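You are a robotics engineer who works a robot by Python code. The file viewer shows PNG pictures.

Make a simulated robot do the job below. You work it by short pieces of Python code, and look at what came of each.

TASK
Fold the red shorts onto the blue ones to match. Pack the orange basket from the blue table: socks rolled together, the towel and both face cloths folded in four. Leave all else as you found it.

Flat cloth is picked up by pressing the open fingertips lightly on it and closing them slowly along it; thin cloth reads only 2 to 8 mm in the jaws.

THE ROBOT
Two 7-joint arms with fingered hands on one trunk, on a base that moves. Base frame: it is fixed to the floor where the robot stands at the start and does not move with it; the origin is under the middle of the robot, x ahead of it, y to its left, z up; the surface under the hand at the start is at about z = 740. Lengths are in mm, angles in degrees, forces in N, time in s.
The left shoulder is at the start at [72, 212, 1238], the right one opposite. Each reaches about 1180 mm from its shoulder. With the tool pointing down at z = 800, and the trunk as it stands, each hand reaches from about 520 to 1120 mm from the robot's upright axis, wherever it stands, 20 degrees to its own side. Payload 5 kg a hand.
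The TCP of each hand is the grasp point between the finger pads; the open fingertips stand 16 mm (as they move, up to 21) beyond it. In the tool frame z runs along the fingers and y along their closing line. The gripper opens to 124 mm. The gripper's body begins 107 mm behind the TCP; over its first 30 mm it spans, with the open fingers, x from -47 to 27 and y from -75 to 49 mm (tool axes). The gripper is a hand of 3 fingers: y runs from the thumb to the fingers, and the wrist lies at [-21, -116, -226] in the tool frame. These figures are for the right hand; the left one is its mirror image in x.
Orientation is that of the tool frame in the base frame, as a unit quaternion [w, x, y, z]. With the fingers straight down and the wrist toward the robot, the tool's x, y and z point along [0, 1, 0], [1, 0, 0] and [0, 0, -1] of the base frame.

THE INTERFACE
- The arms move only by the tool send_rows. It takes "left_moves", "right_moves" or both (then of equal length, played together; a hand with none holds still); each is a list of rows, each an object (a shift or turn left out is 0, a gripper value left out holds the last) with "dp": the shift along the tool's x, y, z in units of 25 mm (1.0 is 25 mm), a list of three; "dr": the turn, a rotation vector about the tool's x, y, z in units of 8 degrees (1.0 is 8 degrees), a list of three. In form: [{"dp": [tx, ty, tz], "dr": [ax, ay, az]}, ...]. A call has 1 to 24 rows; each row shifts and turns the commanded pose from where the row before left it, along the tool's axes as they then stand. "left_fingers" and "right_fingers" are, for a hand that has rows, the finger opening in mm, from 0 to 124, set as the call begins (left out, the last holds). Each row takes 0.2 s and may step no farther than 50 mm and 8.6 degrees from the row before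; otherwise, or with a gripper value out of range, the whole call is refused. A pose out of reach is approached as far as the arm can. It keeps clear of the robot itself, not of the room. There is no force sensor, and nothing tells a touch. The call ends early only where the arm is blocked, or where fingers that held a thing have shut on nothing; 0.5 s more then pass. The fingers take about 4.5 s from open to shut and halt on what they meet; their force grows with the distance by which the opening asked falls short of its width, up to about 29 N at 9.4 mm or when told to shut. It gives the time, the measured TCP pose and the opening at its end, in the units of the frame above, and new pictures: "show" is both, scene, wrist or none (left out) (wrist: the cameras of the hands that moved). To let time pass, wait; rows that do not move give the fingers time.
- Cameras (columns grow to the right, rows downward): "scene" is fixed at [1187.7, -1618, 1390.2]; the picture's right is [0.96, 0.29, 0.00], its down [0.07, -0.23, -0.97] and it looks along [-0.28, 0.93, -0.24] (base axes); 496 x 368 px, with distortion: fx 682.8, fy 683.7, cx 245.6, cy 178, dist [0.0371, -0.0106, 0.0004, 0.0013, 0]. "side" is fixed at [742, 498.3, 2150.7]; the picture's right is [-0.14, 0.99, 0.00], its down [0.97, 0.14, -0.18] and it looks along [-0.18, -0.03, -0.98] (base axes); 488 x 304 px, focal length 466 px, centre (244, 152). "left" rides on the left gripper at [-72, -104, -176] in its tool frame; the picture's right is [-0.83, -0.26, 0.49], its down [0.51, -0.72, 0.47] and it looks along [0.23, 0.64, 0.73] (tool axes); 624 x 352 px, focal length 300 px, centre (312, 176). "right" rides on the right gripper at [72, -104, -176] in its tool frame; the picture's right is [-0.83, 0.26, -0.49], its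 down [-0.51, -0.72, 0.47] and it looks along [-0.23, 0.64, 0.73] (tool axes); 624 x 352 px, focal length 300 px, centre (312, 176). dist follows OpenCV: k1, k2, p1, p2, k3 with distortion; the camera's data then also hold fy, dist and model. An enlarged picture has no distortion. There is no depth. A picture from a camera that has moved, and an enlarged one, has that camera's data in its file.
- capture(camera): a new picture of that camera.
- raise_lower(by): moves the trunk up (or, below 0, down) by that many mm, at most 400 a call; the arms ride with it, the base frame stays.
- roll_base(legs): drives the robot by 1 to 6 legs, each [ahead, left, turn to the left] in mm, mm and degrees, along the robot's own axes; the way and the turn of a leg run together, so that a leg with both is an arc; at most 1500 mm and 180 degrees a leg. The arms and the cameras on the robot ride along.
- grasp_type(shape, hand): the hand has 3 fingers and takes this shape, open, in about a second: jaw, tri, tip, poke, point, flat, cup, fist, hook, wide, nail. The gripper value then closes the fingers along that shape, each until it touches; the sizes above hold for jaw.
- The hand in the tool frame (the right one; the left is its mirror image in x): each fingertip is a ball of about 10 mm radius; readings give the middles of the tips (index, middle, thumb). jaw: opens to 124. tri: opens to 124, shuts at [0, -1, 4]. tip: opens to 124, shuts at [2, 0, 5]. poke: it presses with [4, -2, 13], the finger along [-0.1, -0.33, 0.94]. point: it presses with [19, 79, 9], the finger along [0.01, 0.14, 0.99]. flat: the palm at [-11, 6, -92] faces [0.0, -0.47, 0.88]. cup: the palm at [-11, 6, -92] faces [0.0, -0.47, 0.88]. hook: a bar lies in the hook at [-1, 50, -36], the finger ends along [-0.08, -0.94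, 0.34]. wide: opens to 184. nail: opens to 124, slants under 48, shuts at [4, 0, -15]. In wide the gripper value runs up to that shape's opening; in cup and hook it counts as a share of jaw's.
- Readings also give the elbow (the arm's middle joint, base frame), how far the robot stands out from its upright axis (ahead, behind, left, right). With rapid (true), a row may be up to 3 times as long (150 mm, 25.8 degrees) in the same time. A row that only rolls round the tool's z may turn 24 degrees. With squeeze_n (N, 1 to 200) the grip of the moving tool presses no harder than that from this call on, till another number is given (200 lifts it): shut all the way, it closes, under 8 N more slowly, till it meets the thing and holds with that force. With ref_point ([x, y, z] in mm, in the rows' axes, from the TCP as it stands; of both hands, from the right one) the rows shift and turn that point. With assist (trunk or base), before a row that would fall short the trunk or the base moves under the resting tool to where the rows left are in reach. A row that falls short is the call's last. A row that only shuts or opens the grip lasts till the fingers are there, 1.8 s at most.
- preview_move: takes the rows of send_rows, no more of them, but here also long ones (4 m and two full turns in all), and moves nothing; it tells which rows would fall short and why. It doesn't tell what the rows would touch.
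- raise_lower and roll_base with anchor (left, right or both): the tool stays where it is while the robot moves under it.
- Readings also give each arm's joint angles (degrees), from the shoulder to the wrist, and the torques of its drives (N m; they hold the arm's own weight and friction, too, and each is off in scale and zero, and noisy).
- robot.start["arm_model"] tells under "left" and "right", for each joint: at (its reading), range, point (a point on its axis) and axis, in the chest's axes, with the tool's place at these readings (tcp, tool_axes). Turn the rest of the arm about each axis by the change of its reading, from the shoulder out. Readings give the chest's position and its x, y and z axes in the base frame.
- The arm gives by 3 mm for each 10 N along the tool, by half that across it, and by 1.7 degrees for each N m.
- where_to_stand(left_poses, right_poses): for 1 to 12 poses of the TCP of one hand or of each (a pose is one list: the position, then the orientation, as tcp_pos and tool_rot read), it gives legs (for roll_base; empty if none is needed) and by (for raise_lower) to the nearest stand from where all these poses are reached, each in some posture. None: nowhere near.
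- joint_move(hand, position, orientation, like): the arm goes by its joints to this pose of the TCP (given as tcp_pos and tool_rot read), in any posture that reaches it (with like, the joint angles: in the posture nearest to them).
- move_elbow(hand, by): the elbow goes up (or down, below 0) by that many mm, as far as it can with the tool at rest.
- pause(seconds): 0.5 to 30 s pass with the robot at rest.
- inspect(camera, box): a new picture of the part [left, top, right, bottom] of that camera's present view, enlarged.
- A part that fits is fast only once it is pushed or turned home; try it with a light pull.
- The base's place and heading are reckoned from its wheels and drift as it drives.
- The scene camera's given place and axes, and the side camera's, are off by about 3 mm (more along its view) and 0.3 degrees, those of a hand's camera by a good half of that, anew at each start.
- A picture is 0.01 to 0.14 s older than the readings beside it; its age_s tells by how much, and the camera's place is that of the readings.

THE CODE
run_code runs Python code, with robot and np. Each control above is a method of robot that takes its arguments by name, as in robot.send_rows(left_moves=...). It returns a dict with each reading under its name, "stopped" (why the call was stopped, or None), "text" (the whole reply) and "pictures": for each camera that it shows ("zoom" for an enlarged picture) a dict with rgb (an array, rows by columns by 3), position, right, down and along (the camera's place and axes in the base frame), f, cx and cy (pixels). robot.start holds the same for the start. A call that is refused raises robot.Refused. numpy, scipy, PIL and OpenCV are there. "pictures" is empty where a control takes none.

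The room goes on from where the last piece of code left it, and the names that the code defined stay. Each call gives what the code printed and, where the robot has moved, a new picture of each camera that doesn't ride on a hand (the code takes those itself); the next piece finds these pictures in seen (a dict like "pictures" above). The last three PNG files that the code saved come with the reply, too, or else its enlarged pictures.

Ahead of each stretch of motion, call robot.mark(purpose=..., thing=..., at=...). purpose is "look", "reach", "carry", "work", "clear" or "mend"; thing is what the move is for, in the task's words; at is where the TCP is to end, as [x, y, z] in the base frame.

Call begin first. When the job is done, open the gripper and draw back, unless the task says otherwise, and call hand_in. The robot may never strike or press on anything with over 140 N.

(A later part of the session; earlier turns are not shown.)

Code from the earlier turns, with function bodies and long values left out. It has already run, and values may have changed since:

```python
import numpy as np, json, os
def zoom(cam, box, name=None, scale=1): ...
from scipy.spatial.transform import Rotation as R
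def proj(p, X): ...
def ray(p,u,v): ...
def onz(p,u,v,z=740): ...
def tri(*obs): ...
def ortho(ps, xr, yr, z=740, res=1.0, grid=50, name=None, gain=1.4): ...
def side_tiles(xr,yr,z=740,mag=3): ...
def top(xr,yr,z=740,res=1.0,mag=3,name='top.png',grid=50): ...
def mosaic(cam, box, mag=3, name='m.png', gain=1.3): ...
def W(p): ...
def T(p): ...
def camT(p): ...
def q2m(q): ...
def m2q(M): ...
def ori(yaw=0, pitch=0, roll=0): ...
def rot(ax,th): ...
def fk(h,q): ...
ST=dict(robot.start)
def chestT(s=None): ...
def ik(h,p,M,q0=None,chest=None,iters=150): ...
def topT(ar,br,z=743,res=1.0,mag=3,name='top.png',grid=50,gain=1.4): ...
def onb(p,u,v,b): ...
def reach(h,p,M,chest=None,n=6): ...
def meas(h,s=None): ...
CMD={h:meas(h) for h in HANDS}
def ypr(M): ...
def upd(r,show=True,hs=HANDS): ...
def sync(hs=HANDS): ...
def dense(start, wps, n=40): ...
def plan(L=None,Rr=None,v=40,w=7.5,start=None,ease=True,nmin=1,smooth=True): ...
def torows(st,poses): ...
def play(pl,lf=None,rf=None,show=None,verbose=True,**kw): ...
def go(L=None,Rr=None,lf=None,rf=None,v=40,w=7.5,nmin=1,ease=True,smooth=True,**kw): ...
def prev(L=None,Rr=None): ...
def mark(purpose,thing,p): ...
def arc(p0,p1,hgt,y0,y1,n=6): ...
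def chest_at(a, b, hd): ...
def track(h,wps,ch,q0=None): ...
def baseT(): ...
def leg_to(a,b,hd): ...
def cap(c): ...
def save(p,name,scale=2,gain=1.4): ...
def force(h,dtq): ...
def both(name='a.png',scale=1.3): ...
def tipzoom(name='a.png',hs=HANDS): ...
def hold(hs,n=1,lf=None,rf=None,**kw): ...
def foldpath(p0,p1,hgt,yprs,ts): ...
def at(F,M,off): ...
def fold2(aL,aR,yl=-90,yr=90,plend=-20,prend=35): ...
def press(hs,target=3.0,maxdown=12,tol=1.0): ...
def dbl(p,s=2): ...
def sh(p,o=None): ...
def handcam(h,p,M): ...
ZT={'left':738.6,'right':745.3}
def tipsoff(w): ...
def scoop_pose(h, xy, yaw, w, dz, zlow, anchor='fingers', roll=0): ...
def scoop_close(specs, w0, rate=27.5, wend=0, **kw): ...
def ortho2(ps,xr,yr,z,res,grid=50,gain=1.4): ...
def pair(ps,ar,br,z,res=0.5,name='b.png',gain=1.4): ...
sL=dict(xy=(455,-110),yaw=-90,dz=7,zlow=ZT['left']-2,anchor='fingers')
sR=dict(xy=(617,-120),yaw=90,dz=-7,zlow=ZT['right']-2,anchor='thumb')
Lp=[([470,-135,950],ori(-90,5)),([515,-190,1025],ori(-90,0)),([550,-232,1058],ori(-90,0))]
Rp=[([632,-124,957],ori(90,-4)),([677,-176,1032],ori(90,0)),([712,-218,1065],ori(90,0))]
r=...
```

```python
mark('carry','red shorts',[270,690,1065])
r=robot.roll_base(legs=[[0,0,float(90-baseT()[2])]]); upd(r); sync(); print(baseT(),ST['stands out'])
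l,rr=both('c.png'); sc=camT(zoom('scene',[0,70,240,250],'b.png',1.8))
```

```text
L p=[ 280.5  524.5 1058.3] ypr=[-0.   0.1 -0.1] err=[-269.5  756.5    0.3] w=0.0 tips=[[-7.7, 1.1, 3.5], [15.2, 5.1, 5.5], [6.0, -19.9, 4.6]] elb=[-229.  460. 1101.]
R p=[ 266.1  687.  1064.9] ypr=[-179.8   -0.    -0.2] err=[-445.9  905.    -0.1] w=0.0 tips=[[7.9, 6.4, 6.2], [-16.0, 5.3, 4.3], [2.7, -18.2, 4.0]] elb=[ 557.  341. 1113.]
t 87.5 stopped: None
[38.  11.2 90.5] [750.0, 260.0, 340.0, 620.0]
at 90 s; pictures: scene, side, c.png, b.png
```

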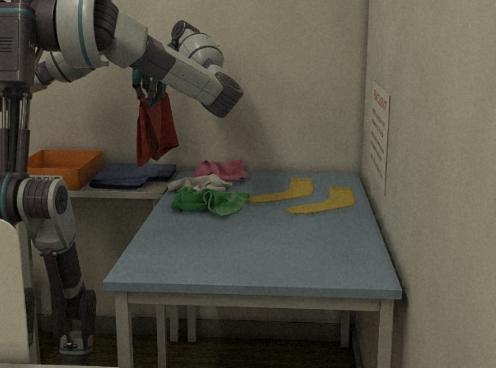

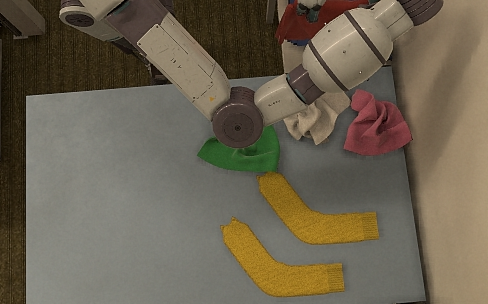

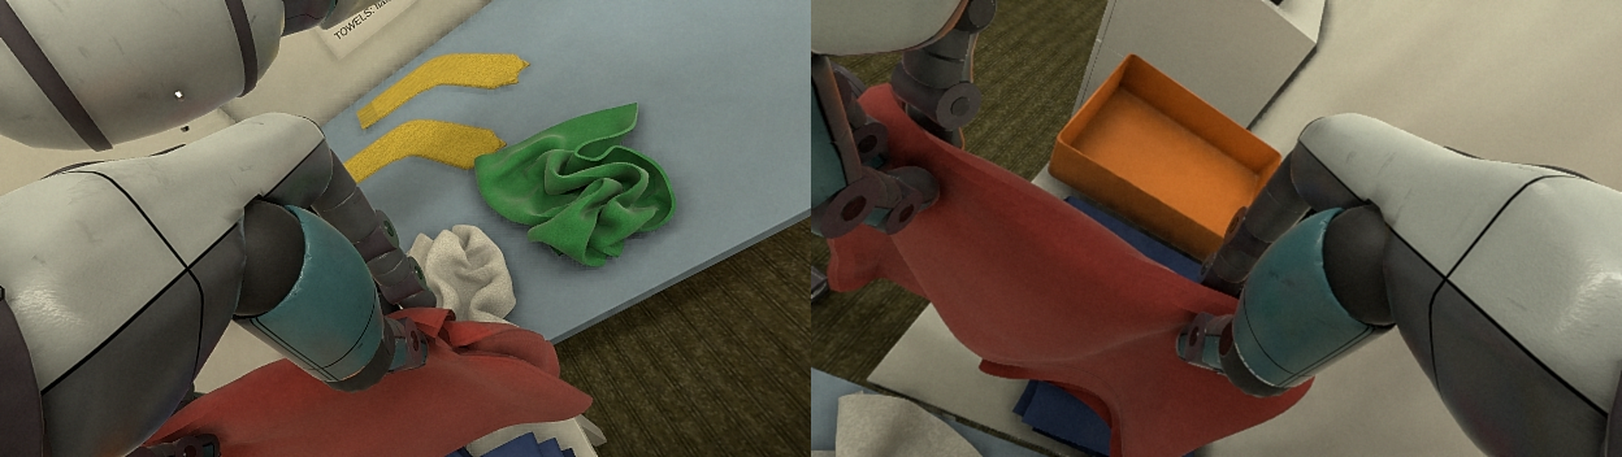

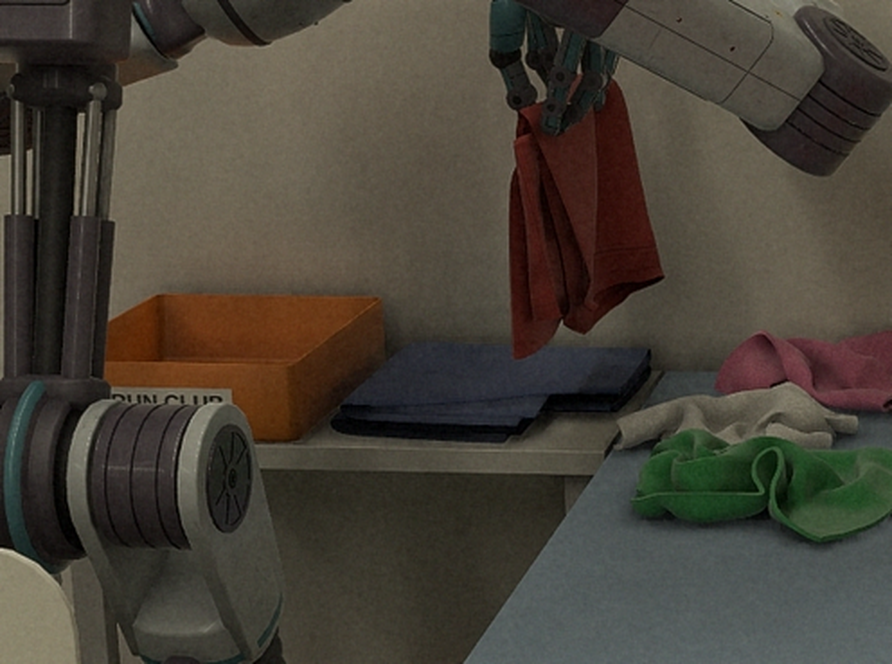

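```python
pair([l],(300,1100),(100,650),742,1.0,'a.png'); pair([rr,rr],(-300,420),(430,900),[823,746],1.0,'b.png')
for n,(u,v) in dict(bnl=(1133,54),bnr=(1055,138),bfl=(1282,155)).items(): print(n,onz(rr,u/1.3-624,v/1.3,823))
```

```text
bnl [-235.4  497.6  823. ]
bnr [ 16.9 497.4 823. ]
bfl [-244.3  819.2  823. ]
at 90 s; pictures: a.png, b.png
```

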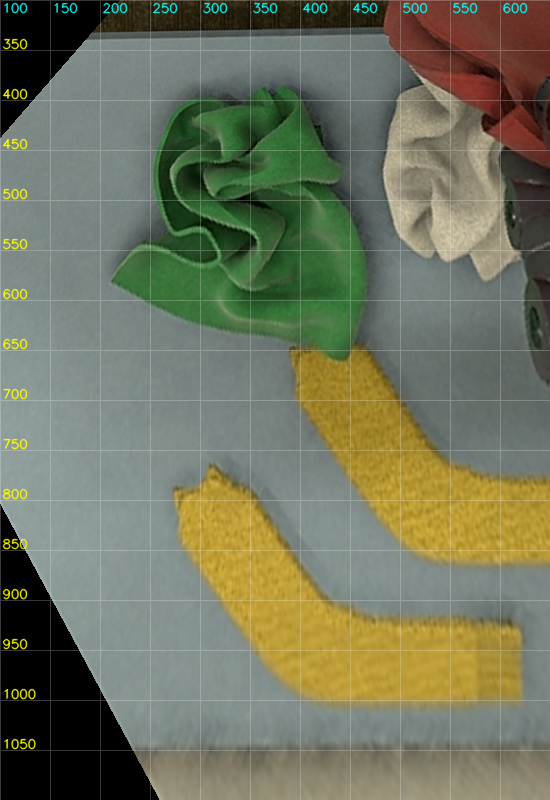

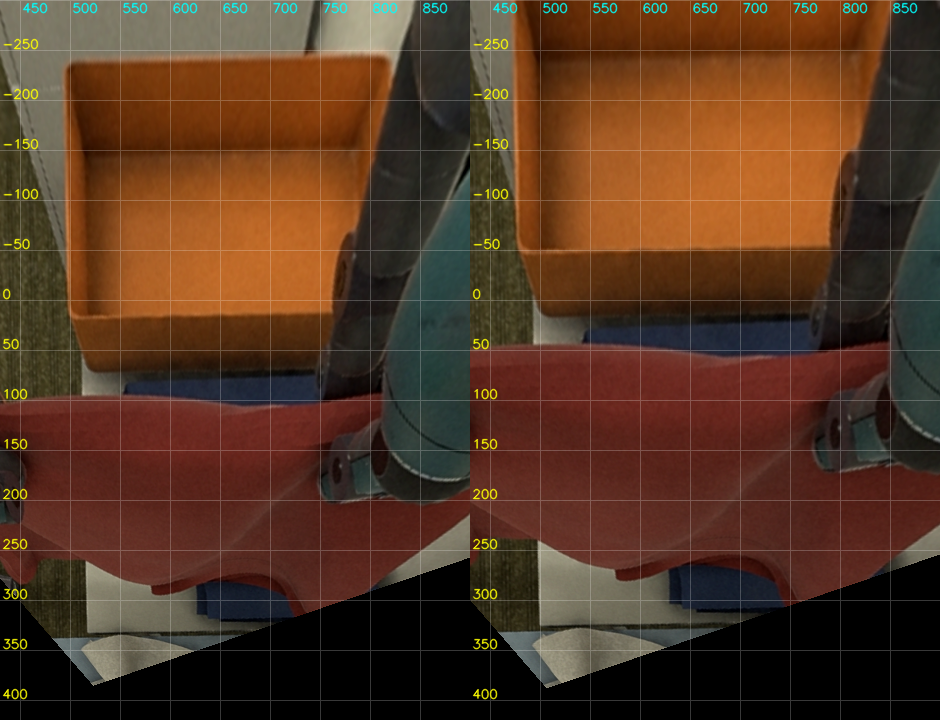

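```python
As=[325,345,300,250,190,135,100]; Zs=[1050,1014,986,946,891,841,814]; Bs=[735,752,753,754,755,755,755]; kk=[0,0,0,.15,.45,.8,1]
Lp=[([a+8+2,b-162,z-7],ori(1,25*k)) for a,b,z,k in zip(As,Bs,Zs,kk)]
Rp=[([a-7,b,z],ori(181,-8*k)) for a,b,z,k in zip(As,Bs,Zs,kk)]
r=prev(Lp,Rp)
for h,P in (('left',Lp),('right',Rp)):
    q=ST[h+'_joint angles']
    for p,M in P:
        q,ep,er,pts=ik(h,p,M,q); print(h,int(ep),pts[3].round(),pts[5].round())
if 'short' not in r['text']:
    mark('carry','red shorts',Rp[-1][0])
    r=go(L=Lp[:4],Rr=Rp[:4],v=18)
    l,rr=both('c.png'); sc=camT(zoom('scene',[40,90,220,225],'b.png',2))
```

```text
every row is in reach
left fingertips at the last pose, as now bent (base frame): [[-22.0, 595.0, 804.0], [-23.0, 619.0, 804.0], [-43.0, 604.0, 795.0]]
right fingertips at the last pose, as now bent (base frame): [[-82.0, 748.0, 808.0], [-87.0, 771.0, 810.0], [-60.0, 757.0, 813.0]]
left 0 [-177.  469. 1111.] [ 219.  592. 1268.]
left 0 [-159.  463. 1102.] [ 239.  609. 1232.]
left 0 [-202.  452. 1083.] [ 194.  610. 1204.]
left 0 [-258.  423. 1053.] [ 129.  611. 1156.]
left 0 [-324.  370. 1018.] [  42.  612. 1082.]
left 0 [-371.  315.  994.] [ -41.  611. 1006.]
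left 0 [-389.  284.  982.] [-91. 611. 962.]
right 0 [ 550.  358. 1127.] [ 433.  758. 1276.]
right 0 [ 546.  358. 1121.] [ 453.  775. 1240.]
right 0 [ 527.  363. 1104.] [ 408.  776. 1212.]
right 0 [ 501.  369. 1085.] [ 354.  777. 1174.]
right 0 [ 464.  378. 1063.] [ 284.  778. 1123.]
right 0 [ 425.  387. 1046.] [ 218.  778. 1078.]
right 0 [ 397.  394. 1039.] [ 176.  778. 1053.]
L p=[261.  592.2 939.1] ypr=[0.8 3.6 0.2] err=[1.  0.2 0.1] w=0.0 tips=[[-7.7, 1.1, 3.5], [15.2, 5.1, 5.5], [7.5, -20.2, 3.4]] elb=[-256.  421. 1051.]
R p=[243.1 753.7 946.2] ypr=[-179.1   -1.1   -0. ] err=[ 0.1 -0.3  0.2] w=0.0 tips=[[7.9, 6.4, 6.2], [-16.0, 5.3, 4.3], [3.3, -18.4, 3.3]] elb=[ 500.  368. 1082.]
t 98.0 stopped: None
at 101 s; pictures: scene, side, c.png, b.png
```

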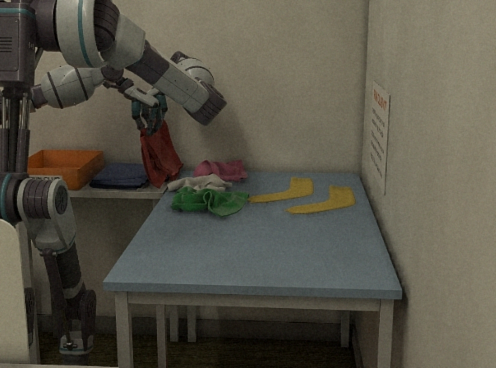

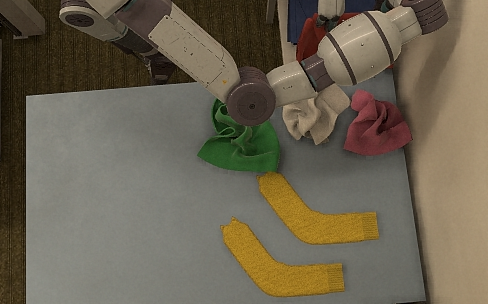

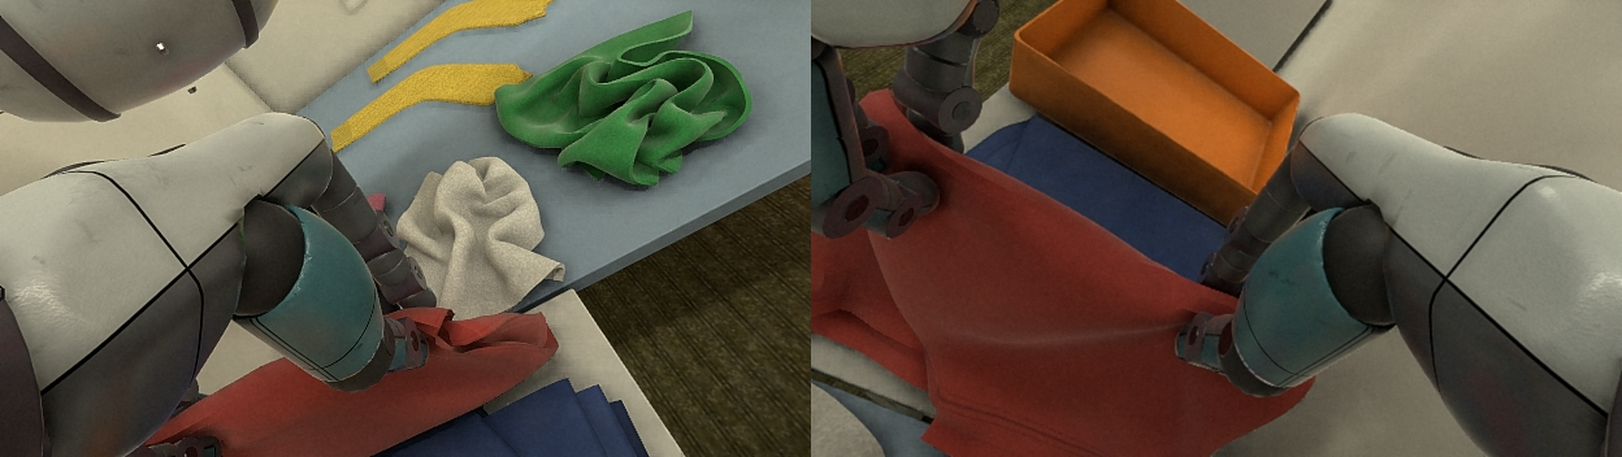

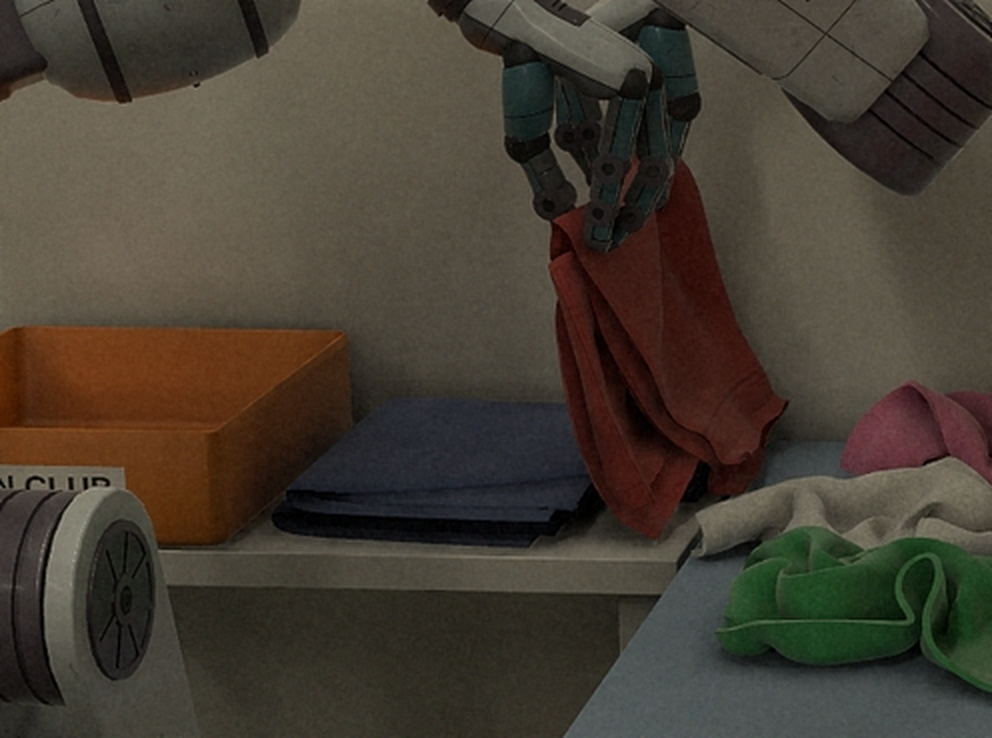

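```python
r=go(L=Lp[4:],Rr=Rp[4:],v=18)
l,rr=both('c.png'); sc=camT(zoom('scene',[40,110,200,230],'b.png',2)); sd=camT(zoom('side',[260,0,410,93],'a.png',1.6))
```

```text
L p=[110.9 592.8 807. ] ypr=[ 0.9 24.7 -0.2] err=[ 0.9 -0.2  0. ] w=0.0 tips=[[-7.7, 1.1, 3.5], [15.2, 5.1, 5.5], [6.6, -20.5, 3.5]] elb=[-384.  282.  978.]
R p=[ 93.5 754.9 815.1] ypr=[-179.2   -7.8    0. ] err=[ 0.5 -0.1  1.1] w=0.0 tips=[[7.9, 6.4, 6.2], [-16.0, 5.3, 4.3], [3.3, -18.4, 3.3]] elb=[ 396.  393. 1038.]
t 107.2 stopped: None
at 108 s; pictures: scene, side, c.png, b.png, a.png
```

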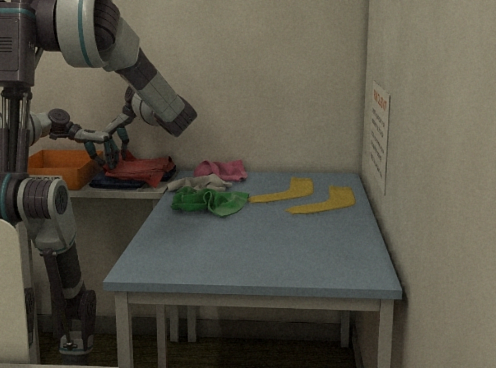

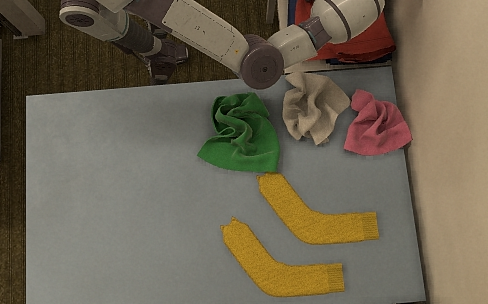

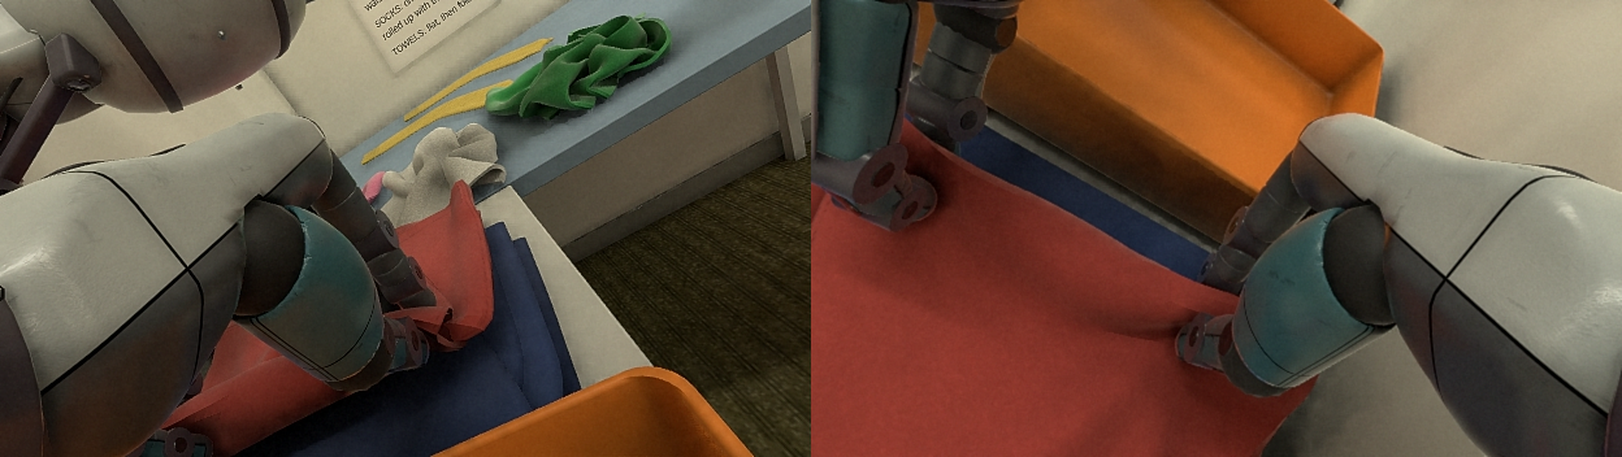

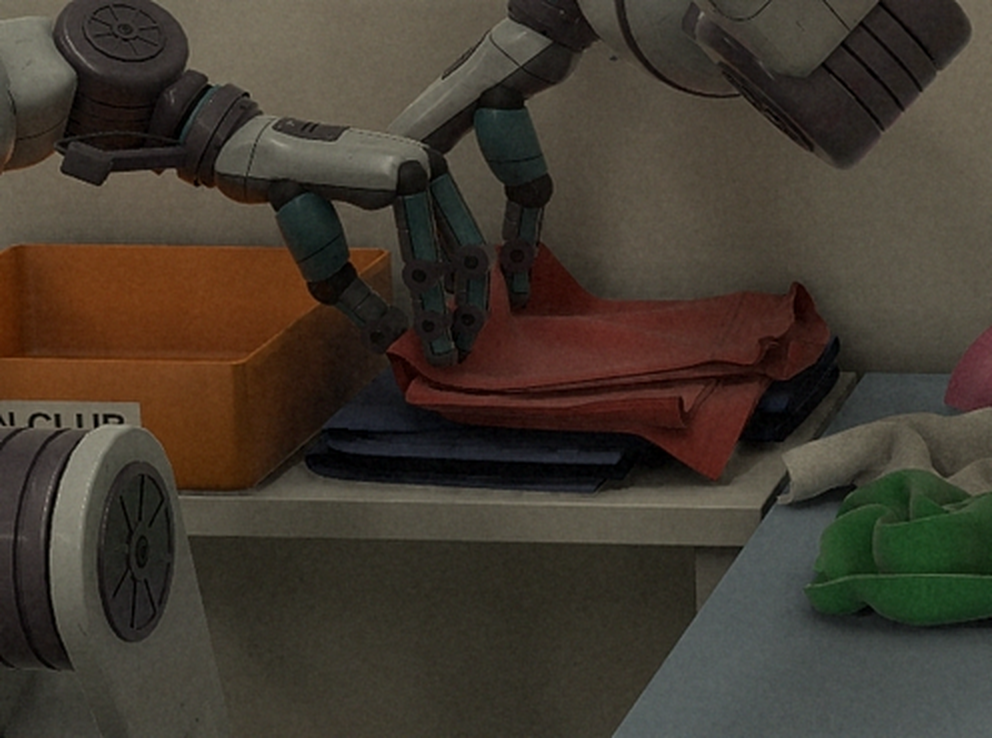

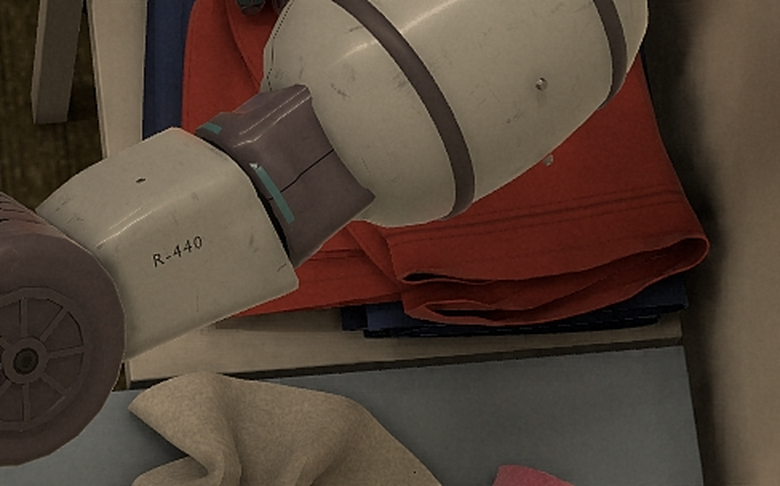

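```python
pair([l,rr],(0,380),(470,880),[782,790],0.6,'a.png',1.6)
ps,raw=topT((100,400),(470,880),790,0.5,name='b.png',mag=4,gain=1.7)
```

```text
at 108 s; pictures: a.png, b.png
```

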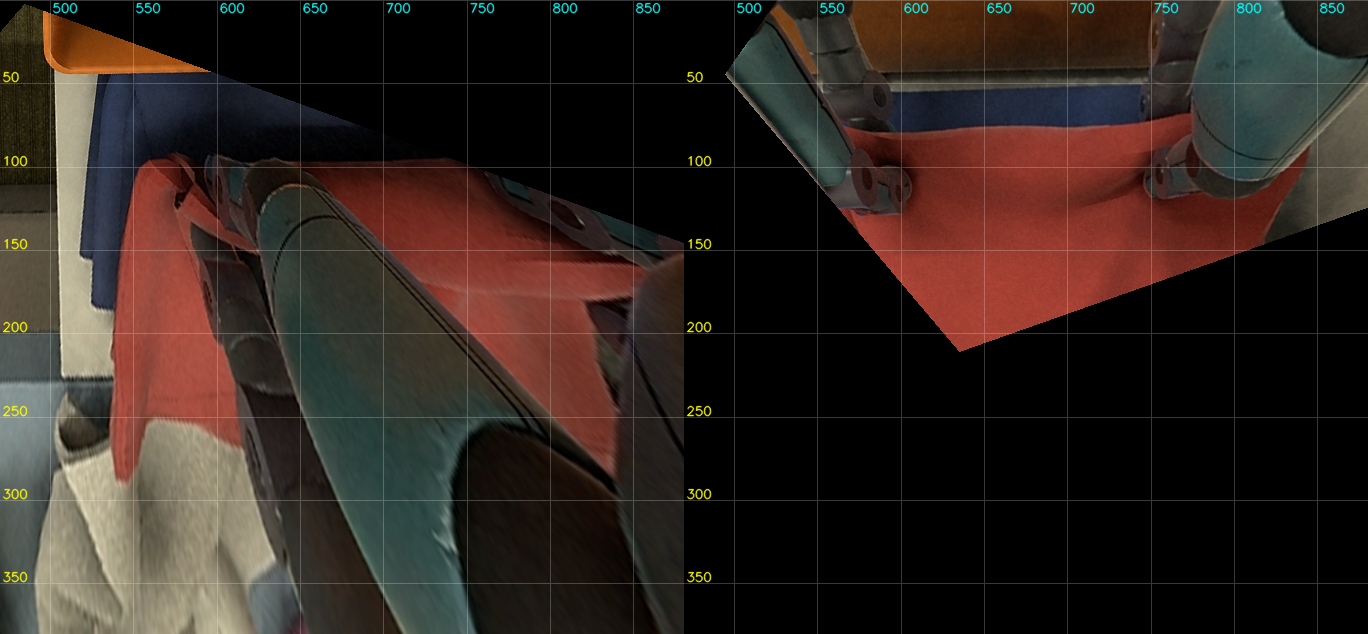

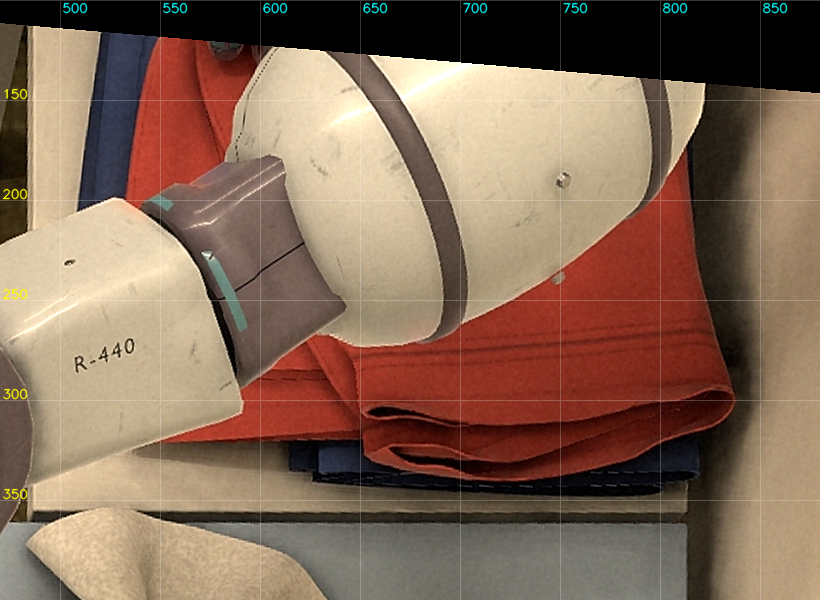

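```python
r=go(L=[([90,576,805],None)],Rr=[([80,738,814],None)],v=8,verbose=False)
mark('clear','red shorts',[94,738,820])
r=go(L=[([98,576,813],ori(1,15))],Rr=[([94,738,821],ori(181,0))],lf=42,rf=42,nmin=8,ease=False)
l,rr=both('c.png'); sc=camT(zoom('scene',[40,110,200,230],'b.png',2))
```

```text
L p=[ 98.3 576.1 812.7] ypr=[ 0.8 14.9  0.3] err=[ 0.3  0.1 -0.3] w=43.4 tips=[[-7.9, 31.3, 4.6], [15.8, 30.4, 5.3], [-0.1, -32.9, 2.7]] elb=[-401.  298. 1000.]
R p=[ 94.5 738.4 821.1] ypr=[-179.2    0.1    0.1] err=[0.5 0.4 0.1] w=42.8 tips=[[8.0, 31.0, 5.1], [-15.7, 30.4, 5.3], [-0.1, -32.3, 2.4]] elb=[ 416.  369. 1021.]
t 111.1 stopped: None
at 111 s; pictures: scene, side, c.png, b.png
```

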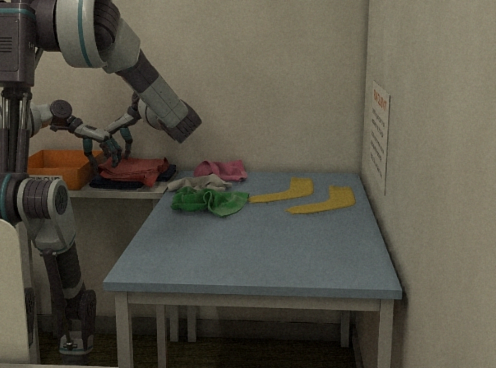

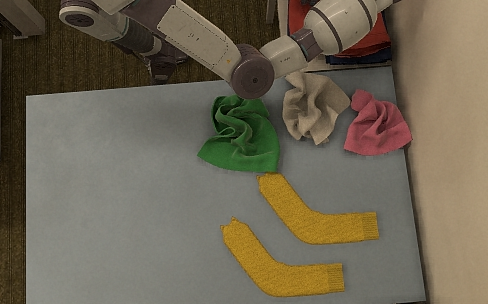

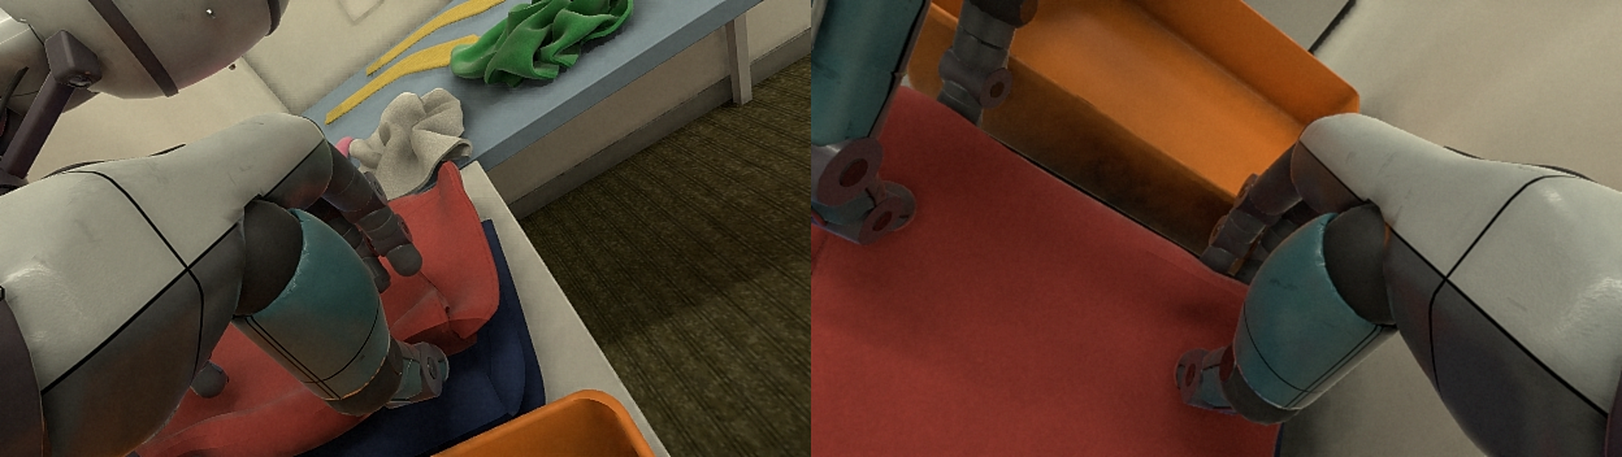

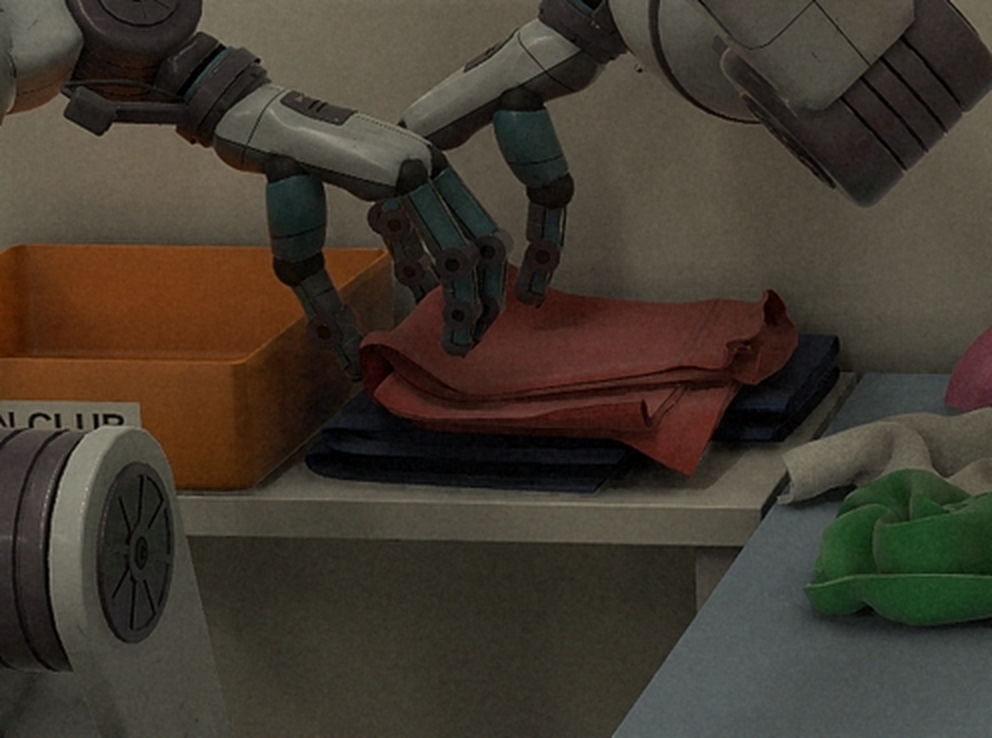

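```python
Lp=[([88,576,835],ori(1,12)),([70,565,885],ori(4,6)),([10,520,950],ori(15,0))]
Rp=[([88,738,845],ori(181,4)),([110,715,895],ori(170,2)),([215,590,960],ori(130,0))]
mark('clear','red shorts',Rp[-1][0])
r=go(L=Lp,Rr=Rp,lf=34,rf=34,v=32)
l,rr=both('c.png'); sc=camT(zoom('scene',[70,135,190,225],'b.png',2)); ps,raw=topT((100,400),(470,880),790,0.5,name='a.png',mag=4,gain=1.7)
```

```text
L p=[ 11.  520.2 949.8] ypr=[14.9 -0.1 -0.1] err=[ 1.   0.2 -0.2] w=35.0 tips=[[-7.6, 26.1, 4.7], [16.3, 27.2, 4.7], [0.2, -26.4, 2.6]] elb=[-482.  300. 1072.]
R p=[215.5 590.1 960.6] ypr=[130.    0.2   0.2] err=[0.5 0.1 0.6] w=33.8 tips=[[8.4, 25.8, 4.4], [-16.6, 26.3, 5.1], [0.1, -27.8, 3.2]] elb=[ 585.  206. 1034.]
t 114.0 stopped: None
at 114 s; pictures: scene, side, c.png, b.png, a.png
```

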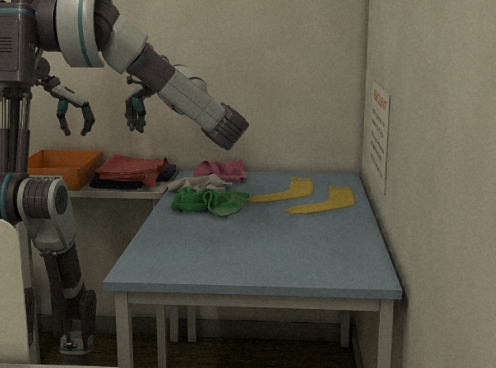

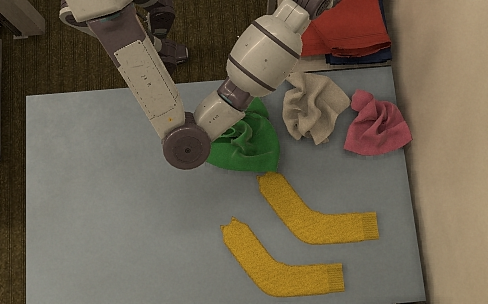

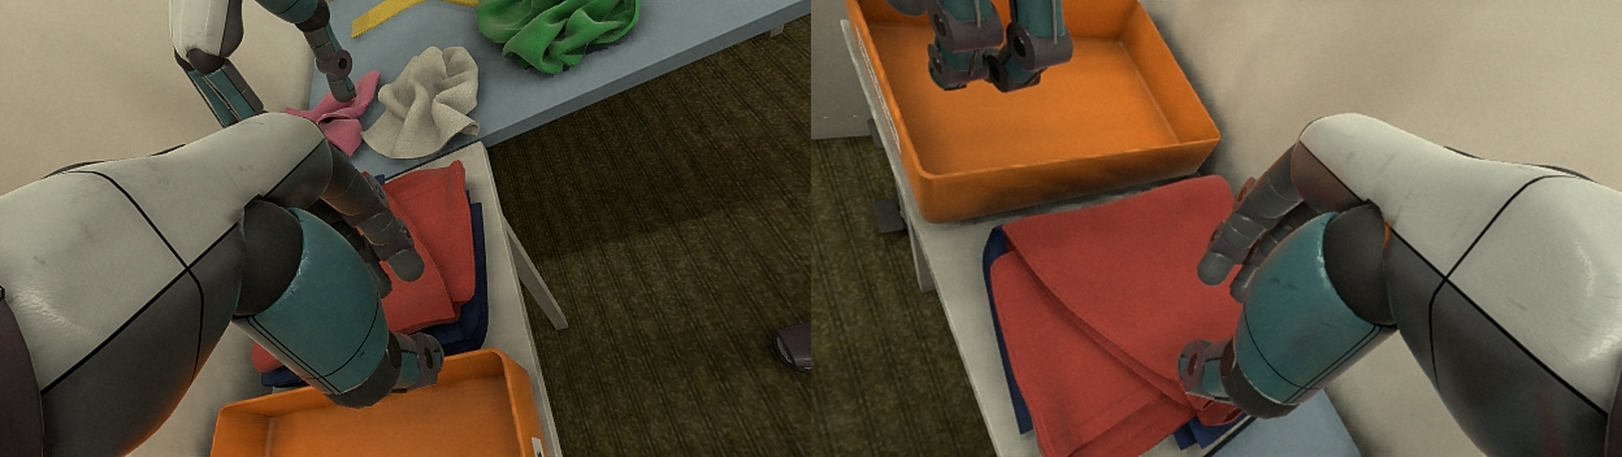

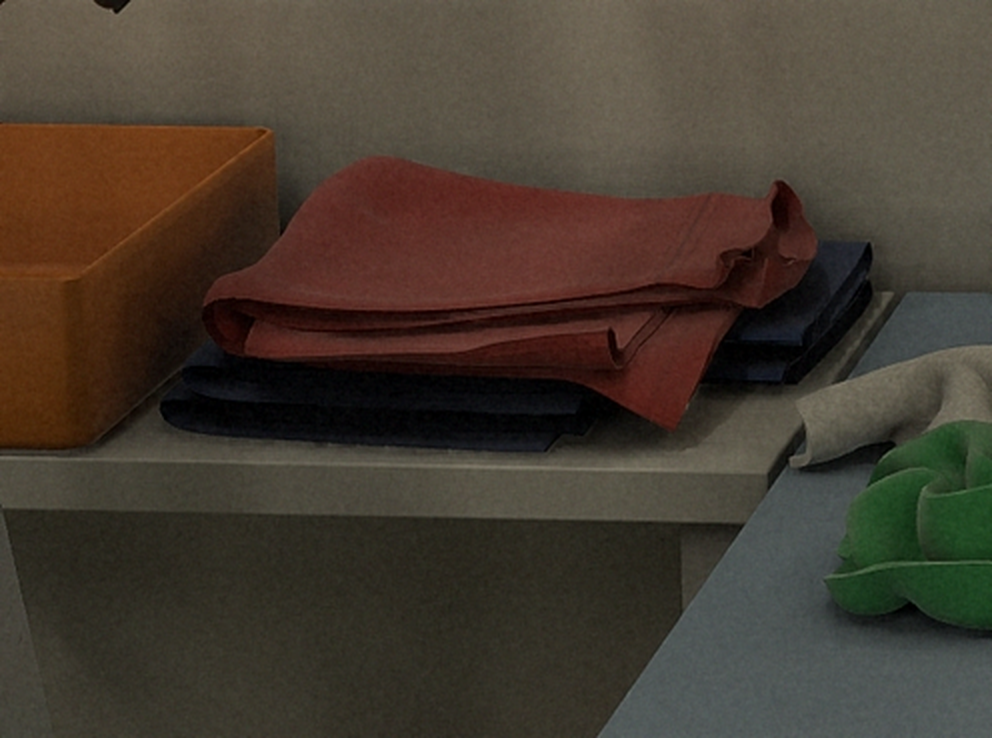

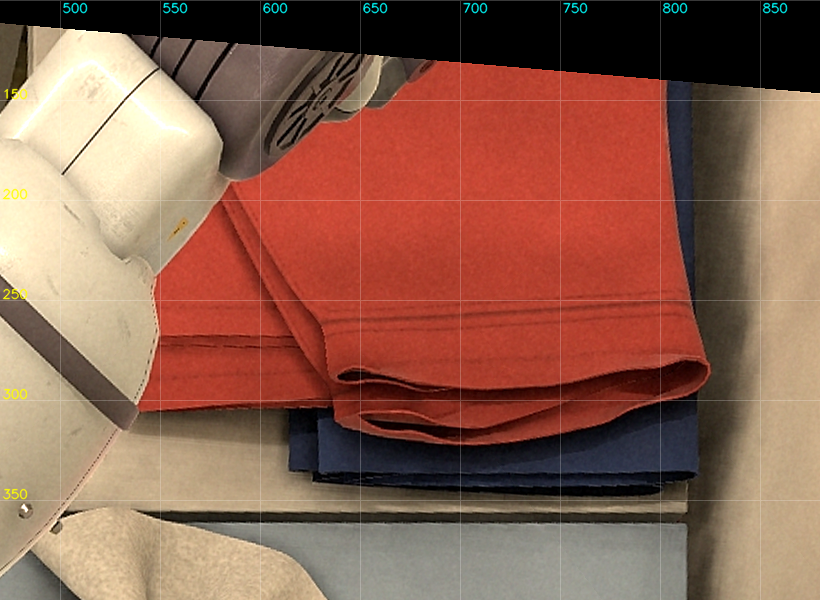

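```python
def leg_to(a,b,hd):
    x,y,h=baseT(); d=R.from_euler('z',-h,degrees=True).apply([a-x,b-y,0])[:2]; th=np.radians(hd-h)
    if abs(th)>1e-3:
        A=np.array([[np.sin(th),-(1-np.cos(th))],[1-np.cos(th),np.sin(th)]])/th; d=np.linalg.solve(A,d)
    return [float(d[0]),float(d[1]),float(hd-h)]
print(leg_to(105,115,10))
mark('reach','socks',[710,50,960])
r=robot.roll_base(legs=[leg_to(105,115,10)]); upd(r); sync(); print(baseT(),ST['stands out'])
l,rr=both('c.png'); pair([l,rr],(500,1100),(100,850),[742,749],1.0,'a.png')
```

```text
[133.17476909335028, 16.1963713520362, -80.4]
L p=[605.3 217.6 950.1] ypr=[-66.8  -0.1   0. ] err=[ 595.3 -302.4    0.1] w=35.0 tips=[[-7.6, 26.1, 4.7], [16.3, 27.2, 4.7], [0.2, -26.4, 2.6]] elb=[ 317.  673. 1072.]
R p=[704.2  25.6 960.6] ypr=[48.3  0.2  0.2] err=[ 489.2 -564.4    0.6] w=33.8 tips=[[8.4, 25.8, 4.4], [-16.6, 26.3, 5.1], [0.1, -27.8, 3.2]] elb=[ 377. -397. 1034.]
t 117.9 stopped: None
[108.2 115.2   8.7] [650.0, 260.0, 610.0, 650.0]
at 118 s; pictures: scene, side, c.png, a.png
```

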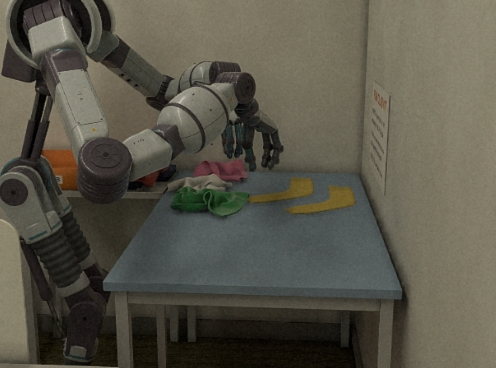

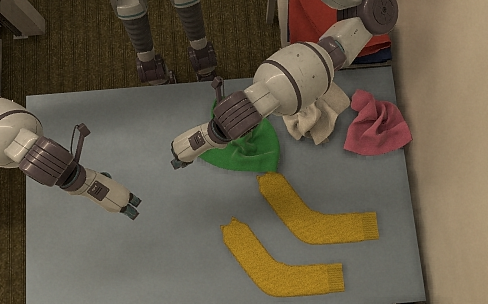

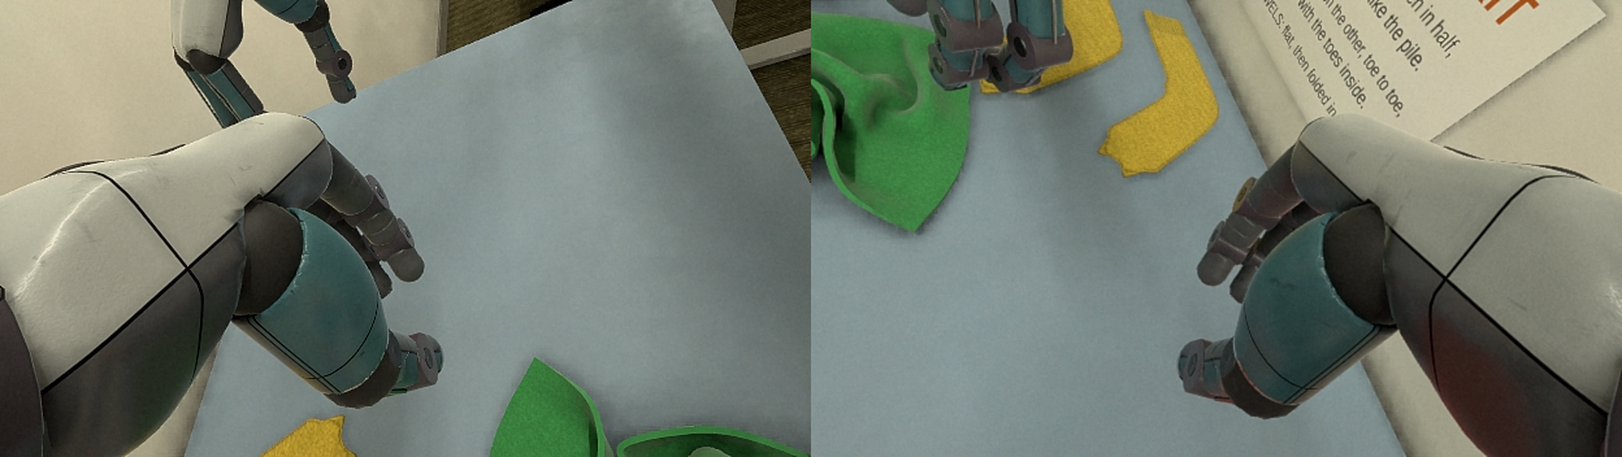

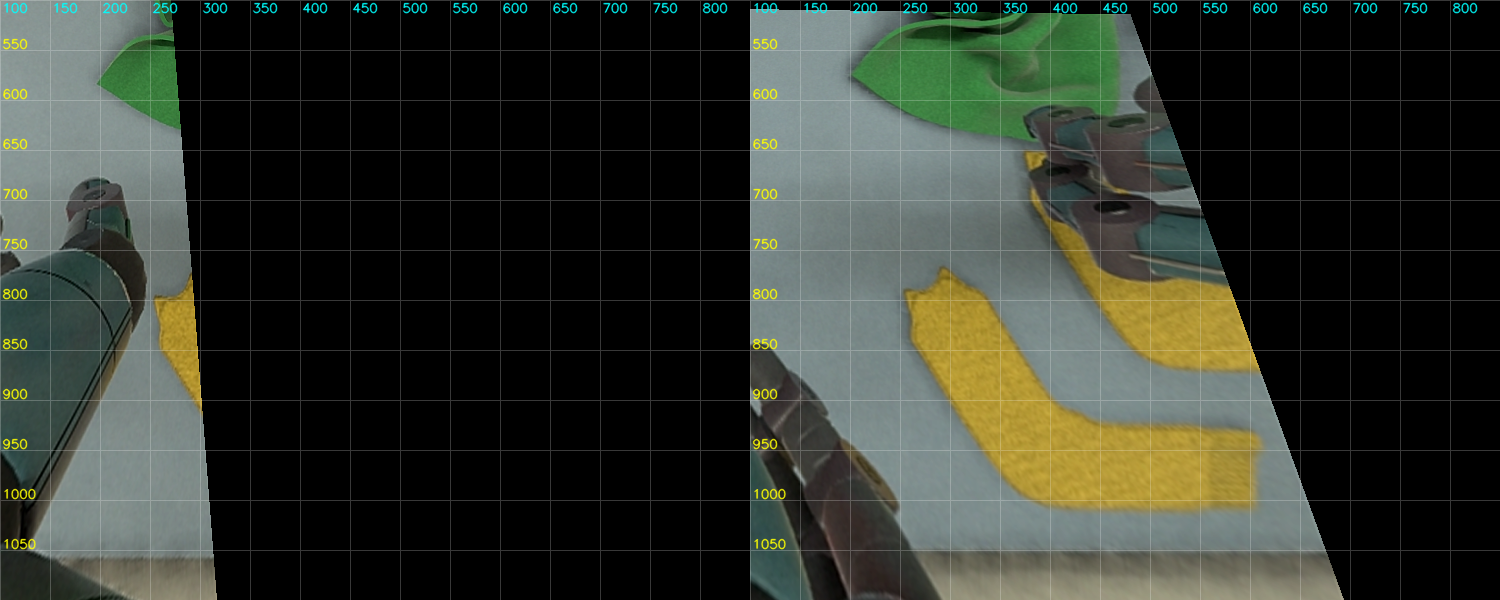

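```python
SOFF=np.array([-4,2,0.])
pR=scoop_pose('right',(861,322),33,96,0,ZT['right']+0.5,'mid')
Lp=[([680,380,930],ori(-68)),([790,530,880],ori(-70)),([812,560,860],ori(-72))]
Rp=[([790,170,890],ori(42)),(pR[0]+[0,-5,40],pR[1]),(pR[0]+[0,0,12],pR[1])]
mark('reach','socks',pR[0])
r=prev(Lp,Rp)
if 'short' not in r['text']:
    r=go(L=Lp,Rr=Rp,rf=96,v=34)
    r=go(Rr=[pR],v=5); press(('right',),target=2.0,tol=0.7)
    l,rr=both('c.png'); zoom('scene',[240,150,380,255],'a.png',1.6);
```

```text
every row is in reach
left fingertips at the last pose, as now bent (base frame): [[672.0, 702.0, 855.0], [693.0, 713.0, 855.0], [652.0, 751.0, 857.0]]
right fingertips at the last pose, as now bent (base frame): [[779.0, 531.0, 767.0], [797.0, 515.0, 767.0], [748.0, 487.0, 768.0]]
L p=[812.4 559.4 859.9] ypr=[-71.9   0.    0.1] err=[ 0.4 -0.6 -0.1] w=35.0 tips=[[-7.6, 26.1, 4.7], [16.3, 27.2, 4.7], [0.2, -26.4, 2.6]] elb=[ 354.  678. 1113.]
R p=[861.2 320.8 771.4] ypr=[33.   0.7 -0.1] err=[-0.3 -1.6 -0.7] w=95.2 tips=[[7.9, 57.3, 5.1], [-15.8, 56.6, 5.4], [0.0, -59.0, 3.0]] elb=[471. -84. 962.]
t 122.0 stopped: None
R p=[861.4 321.2 760.8] ypr=[33.   0.9 -0.1] err=[-0.2 -1.2  0.7] w=94.9 tips=[[7.9, 57.3, 5.1], [-15.8, 56.6, 5.4], [0.0, -59.0, 3.0]] elb=[468. -82. 960.]
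t 123.1 stopped: None
press {'right': (np.float64(760.3), np.float64(3.2))}
at 124 s; pictures: scene, side, c.png, a.png
```

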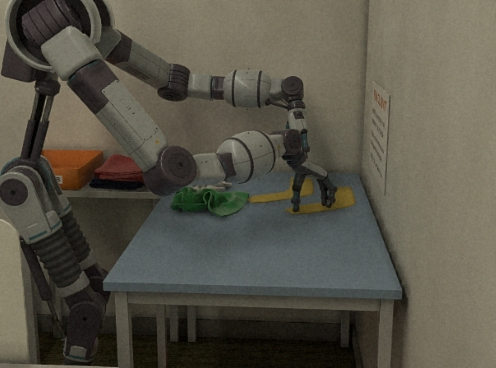

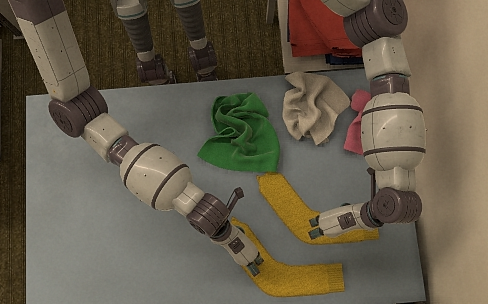

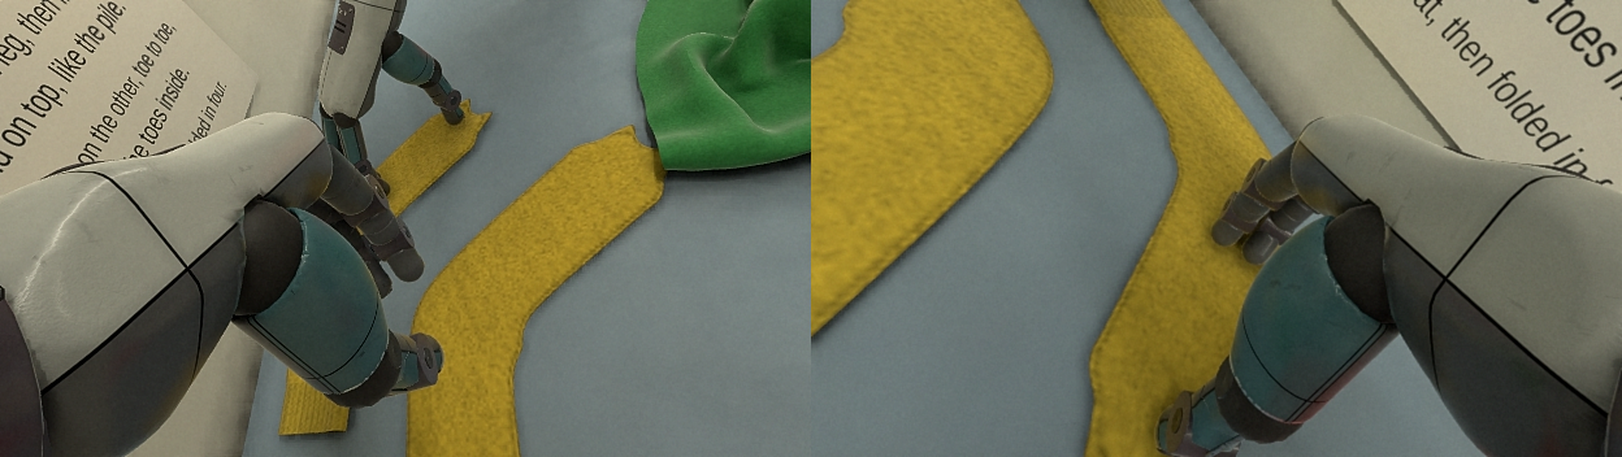

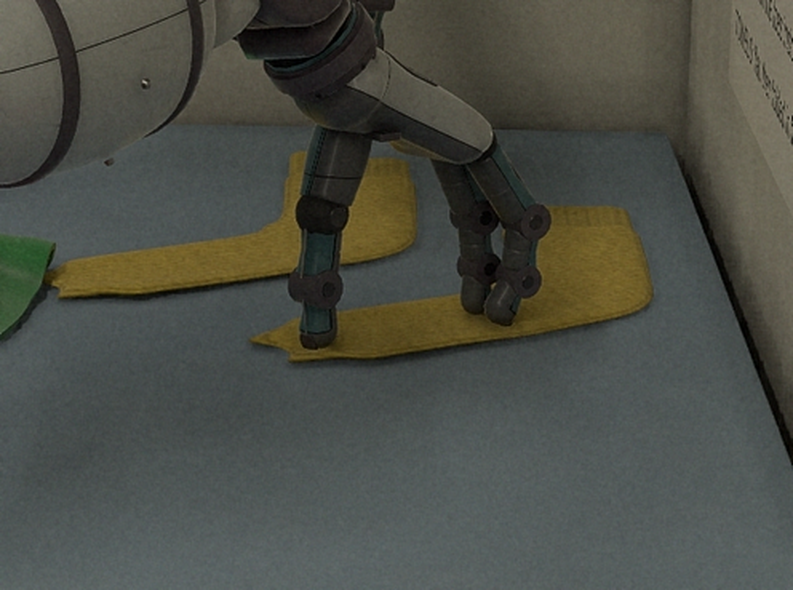

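```python
p0=CMD['right'][0]+[0,0,1.0]
mark('carry','socks',p0+[-125,-235,0])
r=go(Rr=[(p0+[-8,-40,0],None),(p0+[-45,-135,0],None),(p0+[-125,-235,0],None)],v=18)
ps,raw=topT((600,1080),(-50,780),746,0.8,name='a.png')
```

```text
R p=[737.1  86.5 759.9] ypr=[32.8  0.8 -0.2] err=[ 0.5 -0.9  1.8] w=82.5 tips=[[7.8, 50.4, 4.9], [-14.7, 49.0, 5.0], [-0.2, -52.3, 4.6]] elb=[ 346. -317.  954.]
t 127.4 stopped: None
at 127 s; pictures: scene, side, a.png
```

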